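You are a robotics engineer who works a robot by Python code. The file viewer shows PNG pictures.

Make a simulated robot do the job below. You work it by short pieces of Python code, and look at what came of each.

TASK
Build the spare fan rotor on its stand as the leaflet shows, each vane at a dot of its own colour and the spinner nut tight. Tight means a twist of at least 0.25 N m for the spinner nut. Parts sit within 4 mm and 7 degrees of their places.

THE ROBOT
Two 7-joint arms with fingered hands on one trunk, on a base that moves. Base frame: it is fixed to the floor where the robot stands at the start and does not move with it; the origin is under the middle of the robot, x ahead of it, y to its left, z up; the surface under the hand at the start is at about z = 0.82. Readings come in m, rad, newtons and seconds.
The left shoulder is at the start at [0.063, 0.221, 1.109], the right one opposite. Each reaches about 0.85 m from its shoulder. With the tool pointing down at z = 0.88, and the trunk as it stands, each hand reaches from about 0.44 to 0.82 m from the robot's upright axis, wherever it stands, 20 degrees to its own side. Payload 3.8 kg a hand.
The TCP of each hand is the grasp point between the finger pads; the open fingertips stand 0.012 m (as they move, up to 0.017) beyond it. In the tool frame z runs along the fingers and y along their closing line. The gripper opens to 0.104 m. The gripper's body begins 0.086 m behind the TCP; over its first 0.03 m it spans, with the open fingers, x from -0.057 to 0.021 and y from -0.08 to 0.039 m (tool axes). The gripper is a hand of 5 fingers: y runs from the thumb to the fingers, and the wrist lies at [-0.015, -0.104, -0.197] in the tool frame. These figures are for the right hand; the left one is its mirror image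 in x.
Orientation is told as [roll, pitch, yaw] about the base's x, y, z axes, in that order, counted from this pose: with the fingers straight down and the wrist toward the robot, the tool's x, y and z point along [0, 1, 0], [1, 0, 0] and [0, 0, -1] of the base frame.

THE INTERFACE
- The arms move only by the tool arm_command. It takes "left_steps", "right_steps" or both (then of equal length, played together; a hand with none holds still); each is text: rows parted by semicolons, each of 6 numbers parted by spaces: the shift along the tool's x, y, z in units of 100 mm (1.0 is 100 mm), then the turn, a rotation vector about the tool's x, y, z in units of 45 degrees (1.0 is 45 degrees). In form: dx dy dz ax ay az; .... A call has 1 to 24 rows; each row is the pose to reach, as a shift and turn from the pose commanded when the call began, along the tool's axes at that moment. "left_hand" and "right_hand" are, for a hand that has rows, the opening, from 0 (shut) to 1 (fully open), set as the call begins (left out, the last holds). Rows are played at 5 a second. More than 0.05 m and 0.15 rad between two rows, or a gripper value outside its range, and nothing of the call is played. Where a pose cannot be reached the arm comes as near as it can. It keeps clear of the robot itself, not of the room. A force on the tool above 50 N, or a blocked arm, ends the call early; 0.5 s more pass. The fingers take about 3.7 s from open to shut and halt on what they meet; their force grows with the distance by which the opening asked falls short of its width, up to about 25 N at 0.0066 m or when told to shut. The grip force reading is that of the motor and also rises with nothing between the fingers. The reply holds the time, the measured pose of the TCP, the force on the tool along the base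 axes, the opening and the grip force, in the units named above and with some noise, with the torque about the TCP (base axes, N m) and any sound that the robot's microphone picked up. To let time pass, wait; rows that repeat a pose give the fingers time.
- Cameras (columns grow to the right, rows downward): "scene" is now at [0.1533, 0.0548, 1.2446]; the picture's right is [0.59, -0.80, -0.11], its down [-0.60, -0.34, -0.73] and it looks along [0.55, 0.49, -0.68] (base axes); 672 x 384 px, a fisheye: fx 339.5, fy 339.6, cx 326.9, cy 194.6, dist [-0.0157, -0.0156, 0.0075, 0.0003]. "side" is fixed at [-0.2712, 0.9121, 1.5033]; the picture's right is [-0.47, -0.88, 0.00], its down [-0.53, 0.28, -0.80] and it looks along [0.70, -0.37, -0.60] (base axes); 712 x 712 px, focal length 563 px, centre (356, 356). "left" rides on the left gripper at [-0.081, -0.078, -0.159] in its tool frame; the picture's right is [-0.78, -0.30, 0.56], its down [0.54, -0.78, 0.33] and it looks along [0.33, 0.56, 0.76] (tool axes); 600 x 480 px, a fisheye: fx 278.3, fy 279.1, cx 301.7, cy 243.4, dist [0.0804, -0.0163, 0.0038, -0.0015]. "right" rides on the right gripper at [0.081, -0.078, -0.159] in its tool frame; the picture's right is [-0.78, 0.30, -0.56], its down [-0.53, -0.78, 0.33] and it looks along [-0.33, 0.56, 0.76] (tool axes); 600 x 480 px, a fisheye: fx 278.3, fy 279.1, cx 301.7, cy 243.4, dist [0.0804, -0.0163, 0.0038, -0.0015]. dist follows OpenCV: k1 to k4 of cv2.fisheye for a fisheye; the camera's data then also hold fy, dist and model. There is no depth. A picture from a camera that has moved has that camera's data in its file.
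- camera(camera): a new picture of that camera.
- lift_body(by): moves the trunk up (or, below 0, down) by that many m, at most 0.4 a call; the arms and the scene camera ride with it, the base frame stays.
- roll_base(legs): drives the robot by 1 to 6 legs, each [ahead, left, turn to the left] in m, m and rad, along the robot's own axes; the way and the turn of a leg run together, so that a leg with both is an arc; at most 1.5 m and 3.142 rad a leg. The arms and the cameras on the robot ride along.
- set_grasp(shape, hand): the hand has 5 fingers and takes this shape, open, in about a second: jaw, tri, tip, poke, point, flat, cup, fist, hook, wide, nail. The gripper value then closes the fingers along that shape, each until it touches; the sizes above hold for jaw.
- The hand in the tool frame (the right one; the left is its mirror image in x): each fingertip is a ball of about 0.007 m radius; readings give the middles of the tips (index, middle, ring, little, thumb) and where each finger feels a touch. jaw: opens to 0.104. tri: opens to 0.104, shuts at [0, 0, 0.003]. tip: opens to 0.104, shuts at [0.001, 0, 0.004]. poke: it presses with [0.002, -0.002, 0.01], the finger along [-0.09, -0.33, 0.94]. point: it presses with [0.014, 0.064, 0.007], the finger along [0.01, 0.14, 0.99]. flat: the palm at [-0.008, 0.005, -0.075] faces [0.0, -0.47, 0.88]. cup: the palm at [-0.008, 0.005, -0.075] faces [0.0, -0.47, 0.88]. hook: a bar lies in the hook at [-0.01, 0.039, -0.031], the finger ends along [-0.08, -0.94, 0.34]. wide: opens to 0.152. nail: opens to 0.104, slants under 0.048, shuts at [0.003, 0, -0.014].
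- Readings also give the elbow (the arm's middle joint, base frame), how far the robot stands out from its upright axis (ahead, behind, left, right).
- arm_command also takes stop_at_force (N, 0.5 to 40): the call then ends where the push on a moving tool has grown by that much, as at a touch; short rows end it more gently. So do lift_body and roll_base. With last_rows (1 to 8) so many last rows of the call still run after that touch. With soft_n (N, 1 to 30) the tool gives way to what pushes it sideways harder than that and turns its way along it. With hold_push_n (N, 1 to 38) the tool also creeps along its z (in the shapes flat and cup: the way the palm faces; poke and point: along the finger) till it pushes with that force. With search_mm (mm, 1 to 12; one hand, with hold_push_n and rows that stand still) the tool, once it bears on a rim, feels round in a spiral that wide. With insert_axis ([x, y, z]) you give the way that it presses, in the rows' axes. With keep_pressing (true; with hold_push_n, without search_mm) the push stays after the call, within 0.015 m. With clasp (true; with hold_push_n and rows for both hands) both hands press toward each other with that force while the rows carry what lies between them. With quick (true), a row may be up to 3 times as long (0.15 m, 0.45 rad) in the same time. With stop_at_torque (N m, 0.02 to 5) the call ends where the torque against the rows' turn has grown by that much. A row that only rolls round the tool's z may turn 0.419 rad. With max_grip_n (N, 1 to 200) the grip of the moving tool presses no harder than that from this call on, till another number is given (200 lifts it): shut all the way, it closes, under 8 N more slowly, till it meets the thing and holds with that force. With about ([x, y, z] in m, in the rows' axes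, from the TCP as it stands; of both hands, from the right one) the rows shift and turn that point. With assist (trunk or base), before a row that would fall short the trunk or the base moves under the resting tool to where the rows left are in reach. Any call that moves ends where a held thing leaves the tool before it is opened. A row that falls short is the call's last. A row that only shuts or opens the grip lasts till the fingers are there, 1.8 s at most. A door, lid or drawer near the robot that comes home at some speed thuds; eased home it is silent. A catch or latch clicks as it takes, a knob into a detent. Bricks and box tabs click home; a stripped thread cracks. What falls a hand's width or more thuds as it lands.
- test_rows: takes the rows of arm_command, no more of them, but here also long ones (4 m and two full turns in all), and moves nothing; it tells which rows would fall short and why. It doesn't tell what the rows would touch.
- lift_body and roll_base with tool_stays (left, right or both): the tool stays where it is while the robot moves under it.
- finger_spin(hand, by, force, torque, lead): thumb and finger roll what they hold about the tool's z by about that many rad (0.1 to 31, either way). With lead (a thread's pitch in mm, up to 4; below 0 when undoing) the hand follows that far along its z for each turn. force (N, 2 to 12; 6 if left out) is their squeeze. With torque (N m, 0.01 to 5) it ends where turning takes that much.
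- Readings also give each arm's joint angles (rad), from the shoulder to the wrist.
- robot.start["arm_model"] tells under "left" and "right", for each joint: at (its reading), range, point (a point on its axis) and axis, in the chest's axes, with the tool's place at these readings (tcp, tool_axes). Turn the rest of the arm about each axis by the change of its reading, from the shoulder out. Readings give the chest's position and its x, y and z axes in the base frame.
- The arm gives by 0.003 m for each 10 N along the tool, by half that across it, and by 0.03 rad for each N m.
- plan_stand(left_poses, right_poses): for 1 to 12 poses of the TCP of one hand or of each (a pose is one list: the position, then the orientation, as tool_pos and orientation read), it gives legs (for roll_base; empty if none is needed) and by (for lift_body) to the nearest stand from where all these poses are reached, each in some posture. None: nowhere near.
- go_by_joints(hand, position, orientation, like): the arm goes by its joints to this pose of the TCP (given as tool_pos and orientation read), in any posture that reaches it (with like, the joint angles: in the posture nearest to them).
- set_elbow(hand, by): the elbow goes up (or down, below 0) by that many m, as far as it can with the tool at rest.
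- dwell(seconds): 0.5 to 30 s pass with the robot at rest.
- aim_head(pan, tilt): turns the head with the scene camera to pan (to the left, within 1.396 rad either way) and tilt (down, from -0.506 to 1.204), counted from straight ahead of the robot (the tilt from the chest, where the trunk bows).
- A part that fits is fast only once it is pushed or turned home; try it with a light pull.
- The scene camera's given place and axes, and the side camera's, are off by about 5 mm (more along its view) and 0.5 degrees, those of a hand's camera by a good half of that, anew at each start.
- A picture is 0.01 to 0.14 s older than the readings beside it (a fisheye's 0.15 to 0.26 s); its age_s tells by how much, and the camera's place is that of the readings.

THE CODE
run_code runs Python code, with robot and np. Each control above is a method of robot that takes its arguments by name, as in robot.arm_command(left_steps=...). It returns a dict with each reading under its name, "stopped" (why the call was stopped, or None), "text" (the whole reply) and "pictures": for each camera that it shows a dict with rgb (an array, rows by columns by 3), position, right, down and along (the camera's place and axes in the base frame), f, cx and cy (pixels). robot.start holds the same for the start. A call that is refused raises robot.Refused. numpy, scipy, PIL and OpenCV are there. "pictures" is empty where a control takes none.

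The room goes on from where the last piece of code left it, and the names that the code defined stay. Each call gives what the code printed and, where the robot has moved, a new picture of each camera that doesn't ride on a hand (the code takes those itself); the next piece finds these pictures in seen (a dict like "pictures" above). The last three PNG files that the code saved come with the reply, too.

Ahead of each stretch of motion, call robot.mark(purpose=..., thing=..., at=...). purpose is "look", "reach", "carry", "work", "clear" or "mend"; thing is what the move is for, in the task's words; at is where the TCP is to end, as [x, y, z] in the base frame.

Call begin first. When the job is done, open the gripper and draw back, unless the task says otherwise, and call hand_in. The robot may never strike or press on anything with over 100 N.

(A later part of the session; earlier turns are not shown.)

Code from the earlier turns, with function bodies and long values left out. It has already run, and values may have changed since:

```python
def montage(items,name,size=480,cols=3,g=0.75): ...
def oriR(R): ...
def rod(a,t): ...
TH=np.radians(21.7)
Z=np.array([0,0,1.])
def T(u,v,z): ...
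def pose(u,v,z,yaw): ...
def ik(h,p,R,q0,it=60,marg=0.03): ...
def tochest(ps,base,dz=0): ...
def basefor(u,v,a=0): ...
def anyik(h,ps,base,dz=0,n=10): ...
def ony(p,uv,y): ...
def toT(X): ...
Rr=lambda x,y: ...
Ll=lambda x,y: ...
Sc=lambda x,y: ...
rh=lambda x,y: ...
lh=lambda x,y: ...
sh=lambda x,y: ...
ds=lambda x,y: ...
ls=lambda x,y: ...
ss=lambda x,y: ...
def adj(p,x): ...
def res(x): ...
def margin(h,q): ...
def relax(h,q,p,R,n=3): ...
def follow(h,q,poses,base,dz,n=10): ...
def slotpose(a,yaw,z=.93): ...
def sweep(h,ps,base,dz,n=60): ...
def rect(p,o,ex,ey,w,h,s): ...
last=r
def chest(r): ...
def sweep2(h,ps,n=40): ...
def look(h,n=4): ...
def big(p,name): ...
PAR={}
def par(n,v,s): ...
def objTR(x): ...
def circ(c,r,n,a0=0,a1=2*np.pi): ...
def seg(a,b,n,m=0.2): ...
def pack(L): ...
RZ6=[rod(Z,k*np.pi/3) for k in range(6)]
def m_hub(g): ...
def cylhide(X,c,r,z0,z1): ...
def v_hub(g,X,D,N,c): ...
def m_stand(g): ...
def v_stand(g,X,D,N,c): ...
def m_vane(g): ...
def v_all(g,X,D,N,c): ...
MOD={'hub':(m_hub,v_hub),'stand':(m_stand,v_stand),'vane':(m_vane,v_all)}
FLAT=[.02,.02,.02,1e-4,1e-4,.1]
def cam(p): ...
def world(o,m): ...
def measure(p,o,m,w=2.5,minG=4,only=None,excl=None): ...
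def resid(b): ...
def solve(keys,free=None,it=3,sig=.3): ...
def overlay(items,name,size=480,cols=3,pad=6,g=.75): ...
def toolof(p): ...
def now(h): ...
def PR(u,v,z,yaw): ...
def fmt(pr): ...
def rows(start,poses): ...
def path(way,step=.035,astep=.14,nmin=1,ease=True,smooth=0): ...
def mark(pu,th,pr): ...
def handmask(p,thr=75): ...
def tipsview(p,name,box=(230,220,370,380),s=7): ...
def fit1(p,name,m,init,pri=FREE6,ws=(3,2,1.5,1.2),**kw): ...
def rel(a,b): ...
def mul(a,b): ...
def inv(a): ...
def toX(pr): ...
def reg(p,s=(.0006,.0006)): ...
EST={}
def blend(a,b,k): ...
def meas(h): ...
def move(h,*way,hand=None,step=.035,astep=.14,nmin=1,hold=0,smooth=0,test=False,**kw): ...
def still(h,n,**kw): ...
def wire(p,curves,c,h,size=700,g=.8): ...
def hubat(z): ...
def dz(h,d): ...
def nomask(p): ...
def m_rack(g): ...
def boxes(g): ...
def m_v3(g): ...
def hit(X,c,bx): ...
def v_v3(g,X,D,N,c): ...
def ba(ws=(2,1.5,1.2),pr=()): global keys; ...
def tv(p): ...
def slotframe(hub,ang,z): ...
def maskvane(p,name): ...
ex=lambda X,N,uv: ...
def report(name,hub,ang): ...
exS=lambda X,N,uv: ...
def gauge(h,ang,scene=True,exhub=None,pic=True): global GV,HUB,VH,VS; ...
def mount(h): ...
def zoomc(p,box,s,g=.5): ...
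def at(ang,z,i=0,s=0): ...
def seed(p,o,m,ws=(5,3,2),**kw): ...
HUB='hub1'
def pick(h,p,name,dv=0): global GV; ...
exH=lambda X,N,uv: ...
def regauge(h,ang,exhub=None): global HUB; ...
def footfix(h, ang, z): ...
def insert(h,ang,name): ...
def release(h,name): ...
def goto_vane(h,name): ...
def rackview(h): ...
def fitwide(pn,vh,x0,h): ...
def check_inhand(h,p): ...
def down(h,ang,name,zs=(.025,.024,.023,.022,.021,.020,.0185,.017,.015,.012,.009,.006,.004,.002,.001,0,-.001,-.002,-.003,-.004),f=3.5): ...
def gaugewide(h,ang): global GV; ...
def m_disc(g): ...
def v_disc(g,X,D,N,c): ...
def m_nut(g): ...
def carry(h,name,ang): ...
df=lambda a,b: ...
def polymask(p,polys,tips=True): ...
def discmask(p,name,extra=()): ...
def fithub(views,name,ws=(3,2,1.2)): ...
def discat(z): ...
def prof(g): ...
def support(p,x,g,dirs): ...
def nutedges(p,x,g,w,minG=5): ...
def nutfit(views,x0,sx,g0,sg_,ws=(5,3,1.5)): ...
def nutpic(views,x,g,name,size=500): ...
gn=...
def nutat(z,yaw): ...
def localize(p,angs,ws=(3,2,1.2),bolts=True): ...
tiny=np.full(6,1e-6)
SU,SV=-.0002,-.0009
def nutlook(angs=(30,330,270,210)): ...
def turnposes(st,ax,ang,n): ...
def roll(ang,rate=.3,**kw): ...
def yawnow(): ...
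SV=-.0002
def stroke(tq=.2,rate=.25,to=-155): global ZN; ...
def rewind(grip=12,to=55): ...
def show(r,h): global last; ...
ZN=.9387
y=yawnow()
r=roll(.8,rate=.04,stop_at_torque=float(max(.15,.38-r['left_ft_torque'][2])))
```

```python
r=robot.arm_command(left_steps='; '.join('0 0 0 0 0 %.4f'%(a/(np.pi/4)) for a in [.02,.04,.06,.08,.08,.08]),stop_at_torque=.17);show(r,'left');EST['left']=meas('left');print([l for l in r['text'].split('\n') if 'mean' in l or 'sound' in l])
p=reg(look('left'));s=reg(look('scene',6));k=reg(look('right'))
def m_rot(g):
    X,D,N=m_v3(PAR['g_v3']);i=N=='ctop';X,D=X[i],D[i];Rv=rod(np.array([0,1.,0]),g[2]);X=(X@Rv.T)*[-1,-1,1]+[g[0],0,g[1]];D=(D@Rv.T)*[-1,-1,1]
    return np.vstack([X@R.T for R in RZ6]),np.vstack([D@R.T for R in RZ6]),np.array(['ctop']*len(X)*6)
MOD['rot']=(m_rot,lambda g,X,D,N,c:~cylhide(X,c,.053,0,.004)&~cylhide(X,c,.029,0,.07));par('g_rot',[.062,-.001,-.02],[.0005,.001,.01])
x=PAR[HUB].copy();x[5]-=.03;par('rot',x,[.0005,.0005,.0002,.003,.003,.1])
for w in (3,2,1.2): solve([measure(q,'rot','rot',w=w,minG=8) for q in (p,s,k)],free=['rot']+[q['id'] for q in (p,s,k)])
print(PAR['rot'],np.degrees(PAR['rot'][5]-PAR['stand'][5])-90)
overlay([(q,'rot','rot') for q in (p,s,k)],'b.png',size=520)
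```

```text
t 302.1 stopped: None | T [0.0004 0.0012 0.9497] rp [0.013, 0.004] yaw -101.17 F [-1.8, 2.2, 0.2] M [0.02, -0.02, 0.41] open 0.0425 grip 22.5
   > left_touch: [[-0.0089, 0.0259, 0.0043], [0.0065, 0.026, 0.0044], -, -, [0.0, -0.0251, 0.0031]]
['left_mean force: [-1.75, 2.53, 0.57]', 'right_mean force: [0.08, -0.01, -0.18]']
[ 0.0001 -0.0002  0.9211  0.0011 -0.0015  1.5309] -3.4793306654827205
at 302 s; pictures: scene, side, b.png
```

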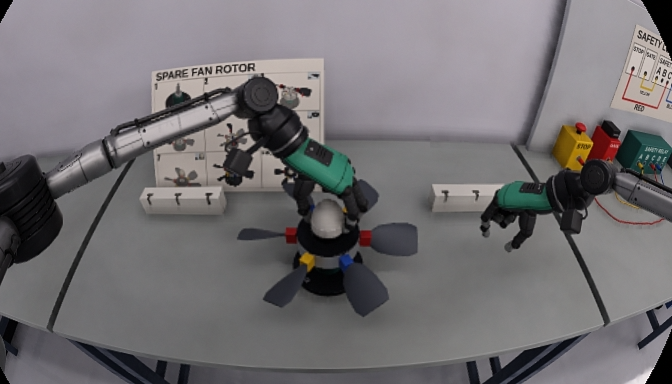

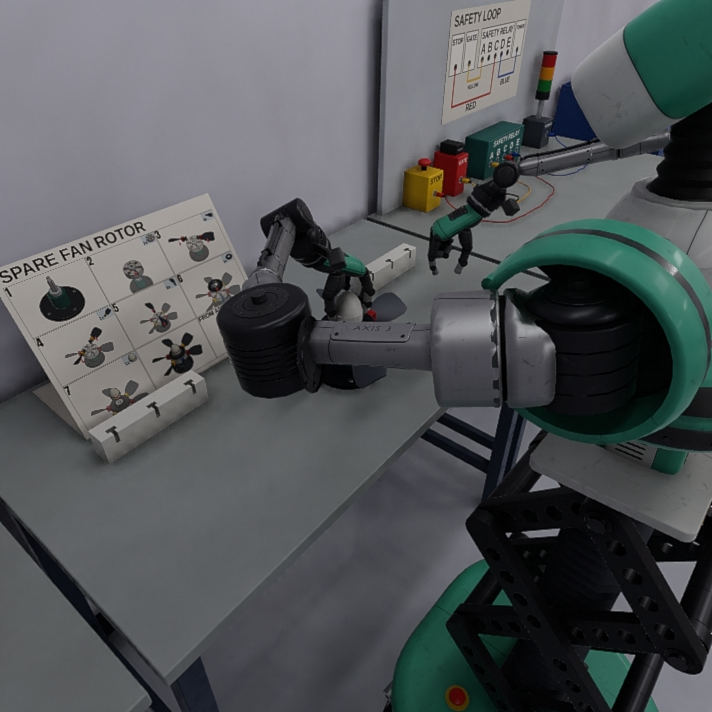

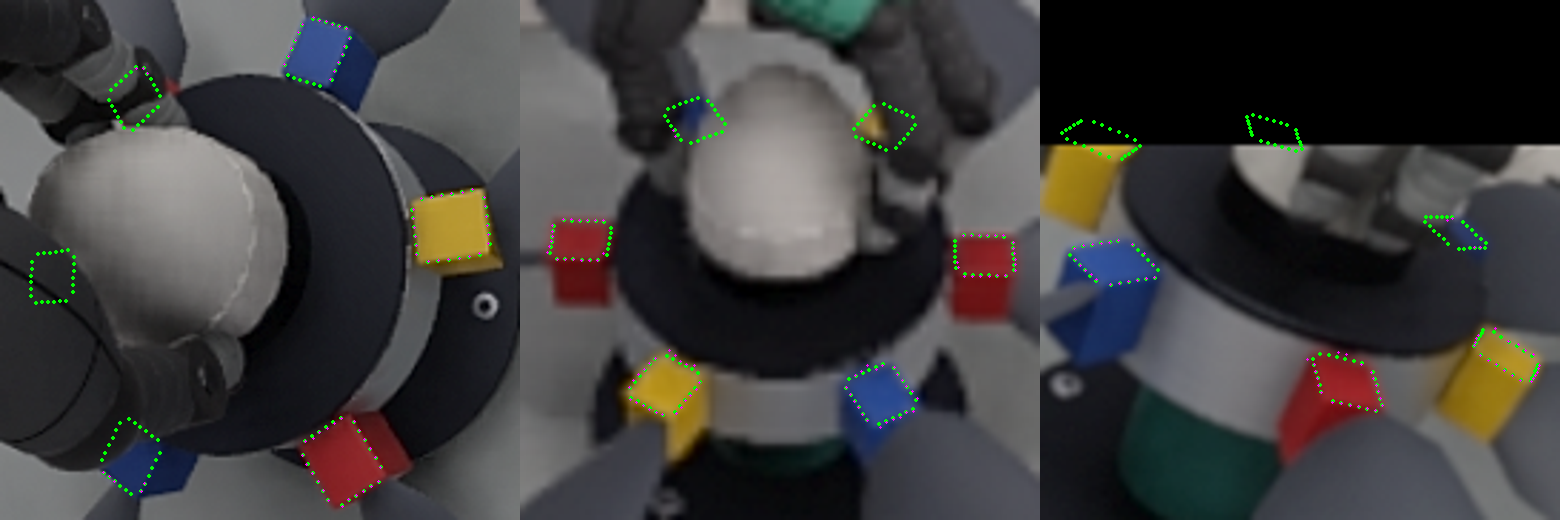

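```python
gl=PR(-.04,.33,1.06,-35);mark('clear','spinner nut',gl)
r=still('left',1,hand=.72);assert r['left_opening']>.062
pl=path([EST['left'],dz('left',.085),gl],step=.03,smooth=.7)
gr=PR(-.04,-.34,1.04,40);pr=[blend(EST['right'],gr,t) for t in (1-np.cos(np.linspace(0,np.pi,len(pl)+1)[1:]))/2]
a=dict(left_steps=rows(EST['left'],pl),right_steps=rows(EST['right'],pr));t=robot.test_rows(**a)['text'];assert t.startswith('every'),t
r=robot.arm_command(**a,left_hand=.9,right_hand=.9);show(r,'left');show(r,'right')
s=reg(look('scene',6));e=reg(look('side',6))
for w in (2,1.2): solve([measure(q,'rot','rot',w=w,minG=8) for q in (s,e)],free=[s['id'],e['id']])
x,_=nutfit([s,e],np.array([0,-.0005,.937,0,0,0]),np.array([.002,.002,.002,.03,.03,1e-5]),gn,tiny,ws=(2,1.2));print(x)
for n in ('rackL','rackR'):
    par('chk',PAR[n],FLAT)
    for w in (2,1.2): solve([measure(q,'chk','rack',w=w) for q in (s,e)],free=['chk'])
    print(n,PAR['chk']-PAR[n])
montage([(s,328,243,105),(e,350,335,95)],'a.png',size=750,cols=2)
```

```text
t 303.8 stopped: None | T [0.0012 0.0004 0.9484] rp [0.012, 0.004] yaw -101.97 F [0.2, 0.8, 0.2] M [0.02, -0.01, 0.0] open 0.0758 grip 0.1
   meas [0.0004 0.001  0.9493] rpy [   0.71    0.33 -101.82]  est [0.0005 0.0011 0.9495] rpy [   0.64    0.32 -101.35]
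t 307.2 stopped: None | T [-0.0346  0.3308  1.0604] rp [0.0, -0.004] yaw -35.91 F [-0.4, 0.2, -0.9] M [0.02, -0.01, -0.01] open 0.0949 grip 0.0
   > right joints allow a turn about the tool's z of: [3.142, -2.793]
t 307.2 stopped: None | T [-0.0405 -0.3395  1.0397] rp [0.003, 0.001] yaw 40.06 F [0.5, 0.4, -0.1] M [0.0, 0.02, -0.04] open 0.0952 grip 0.1
   > right joints allow a turn about the tool's z of: [3.142, -2.793]
[-0.0002  0.0006  0.9387 -0.0025  0.0117  0.    ]
rackL [-0.0001  0.0011  0.0007 -0.     -0.      0.0036]
rackR [ 0.0013  0.0007 -0.0005 -0.     -0.      0.0036]
at 307 s; pictures: scene, side, a.png
```

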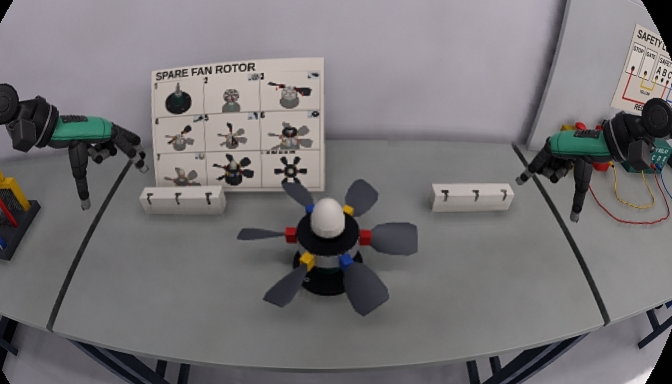

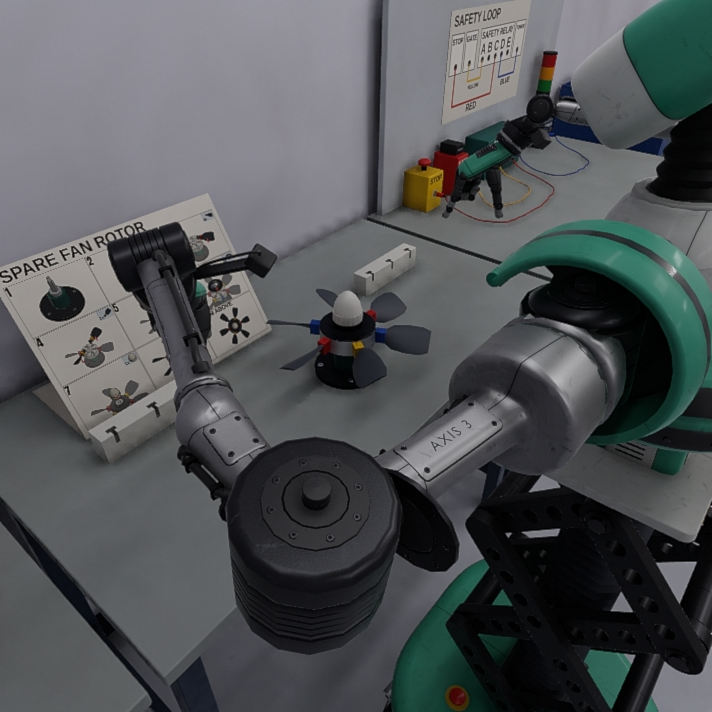

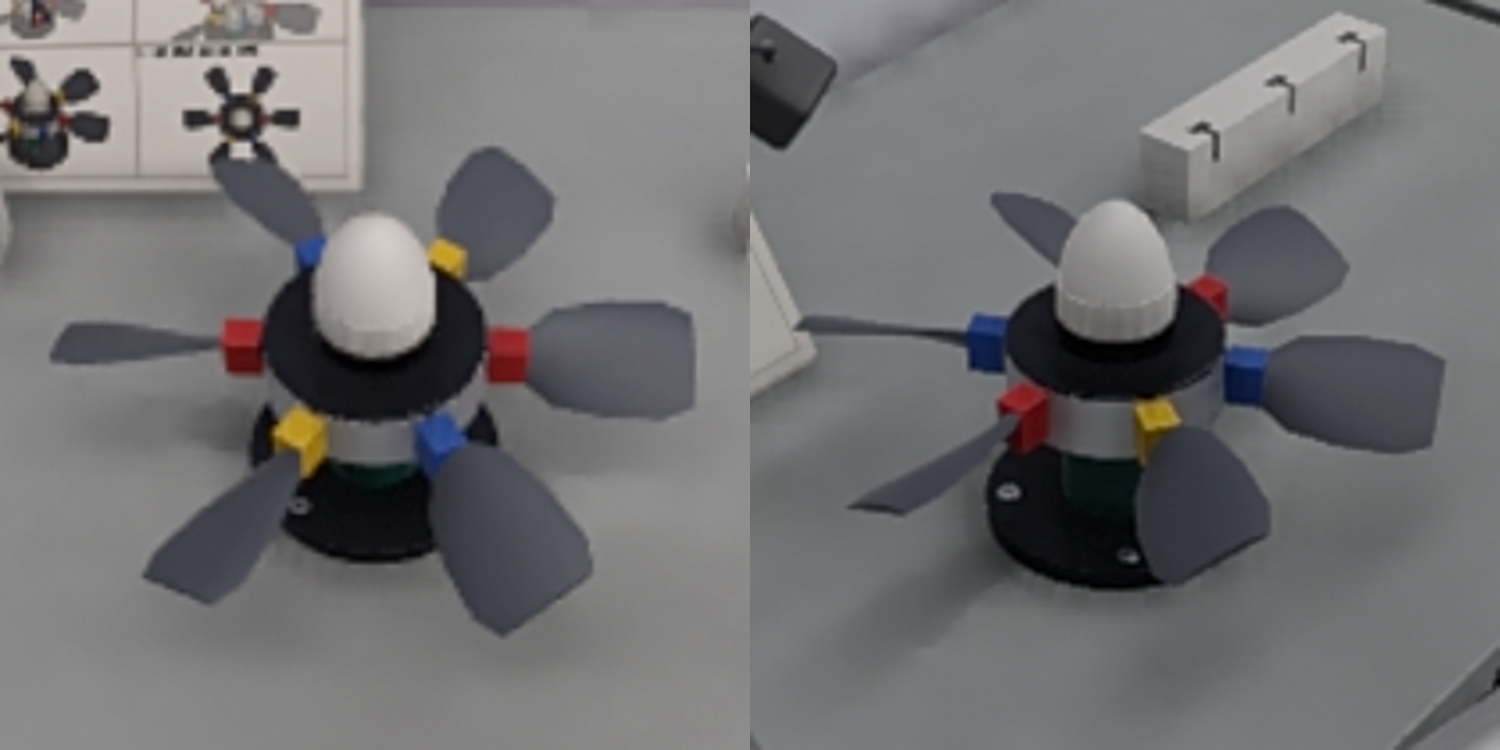

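Request:
hand_in()

```text
Handed in.
```

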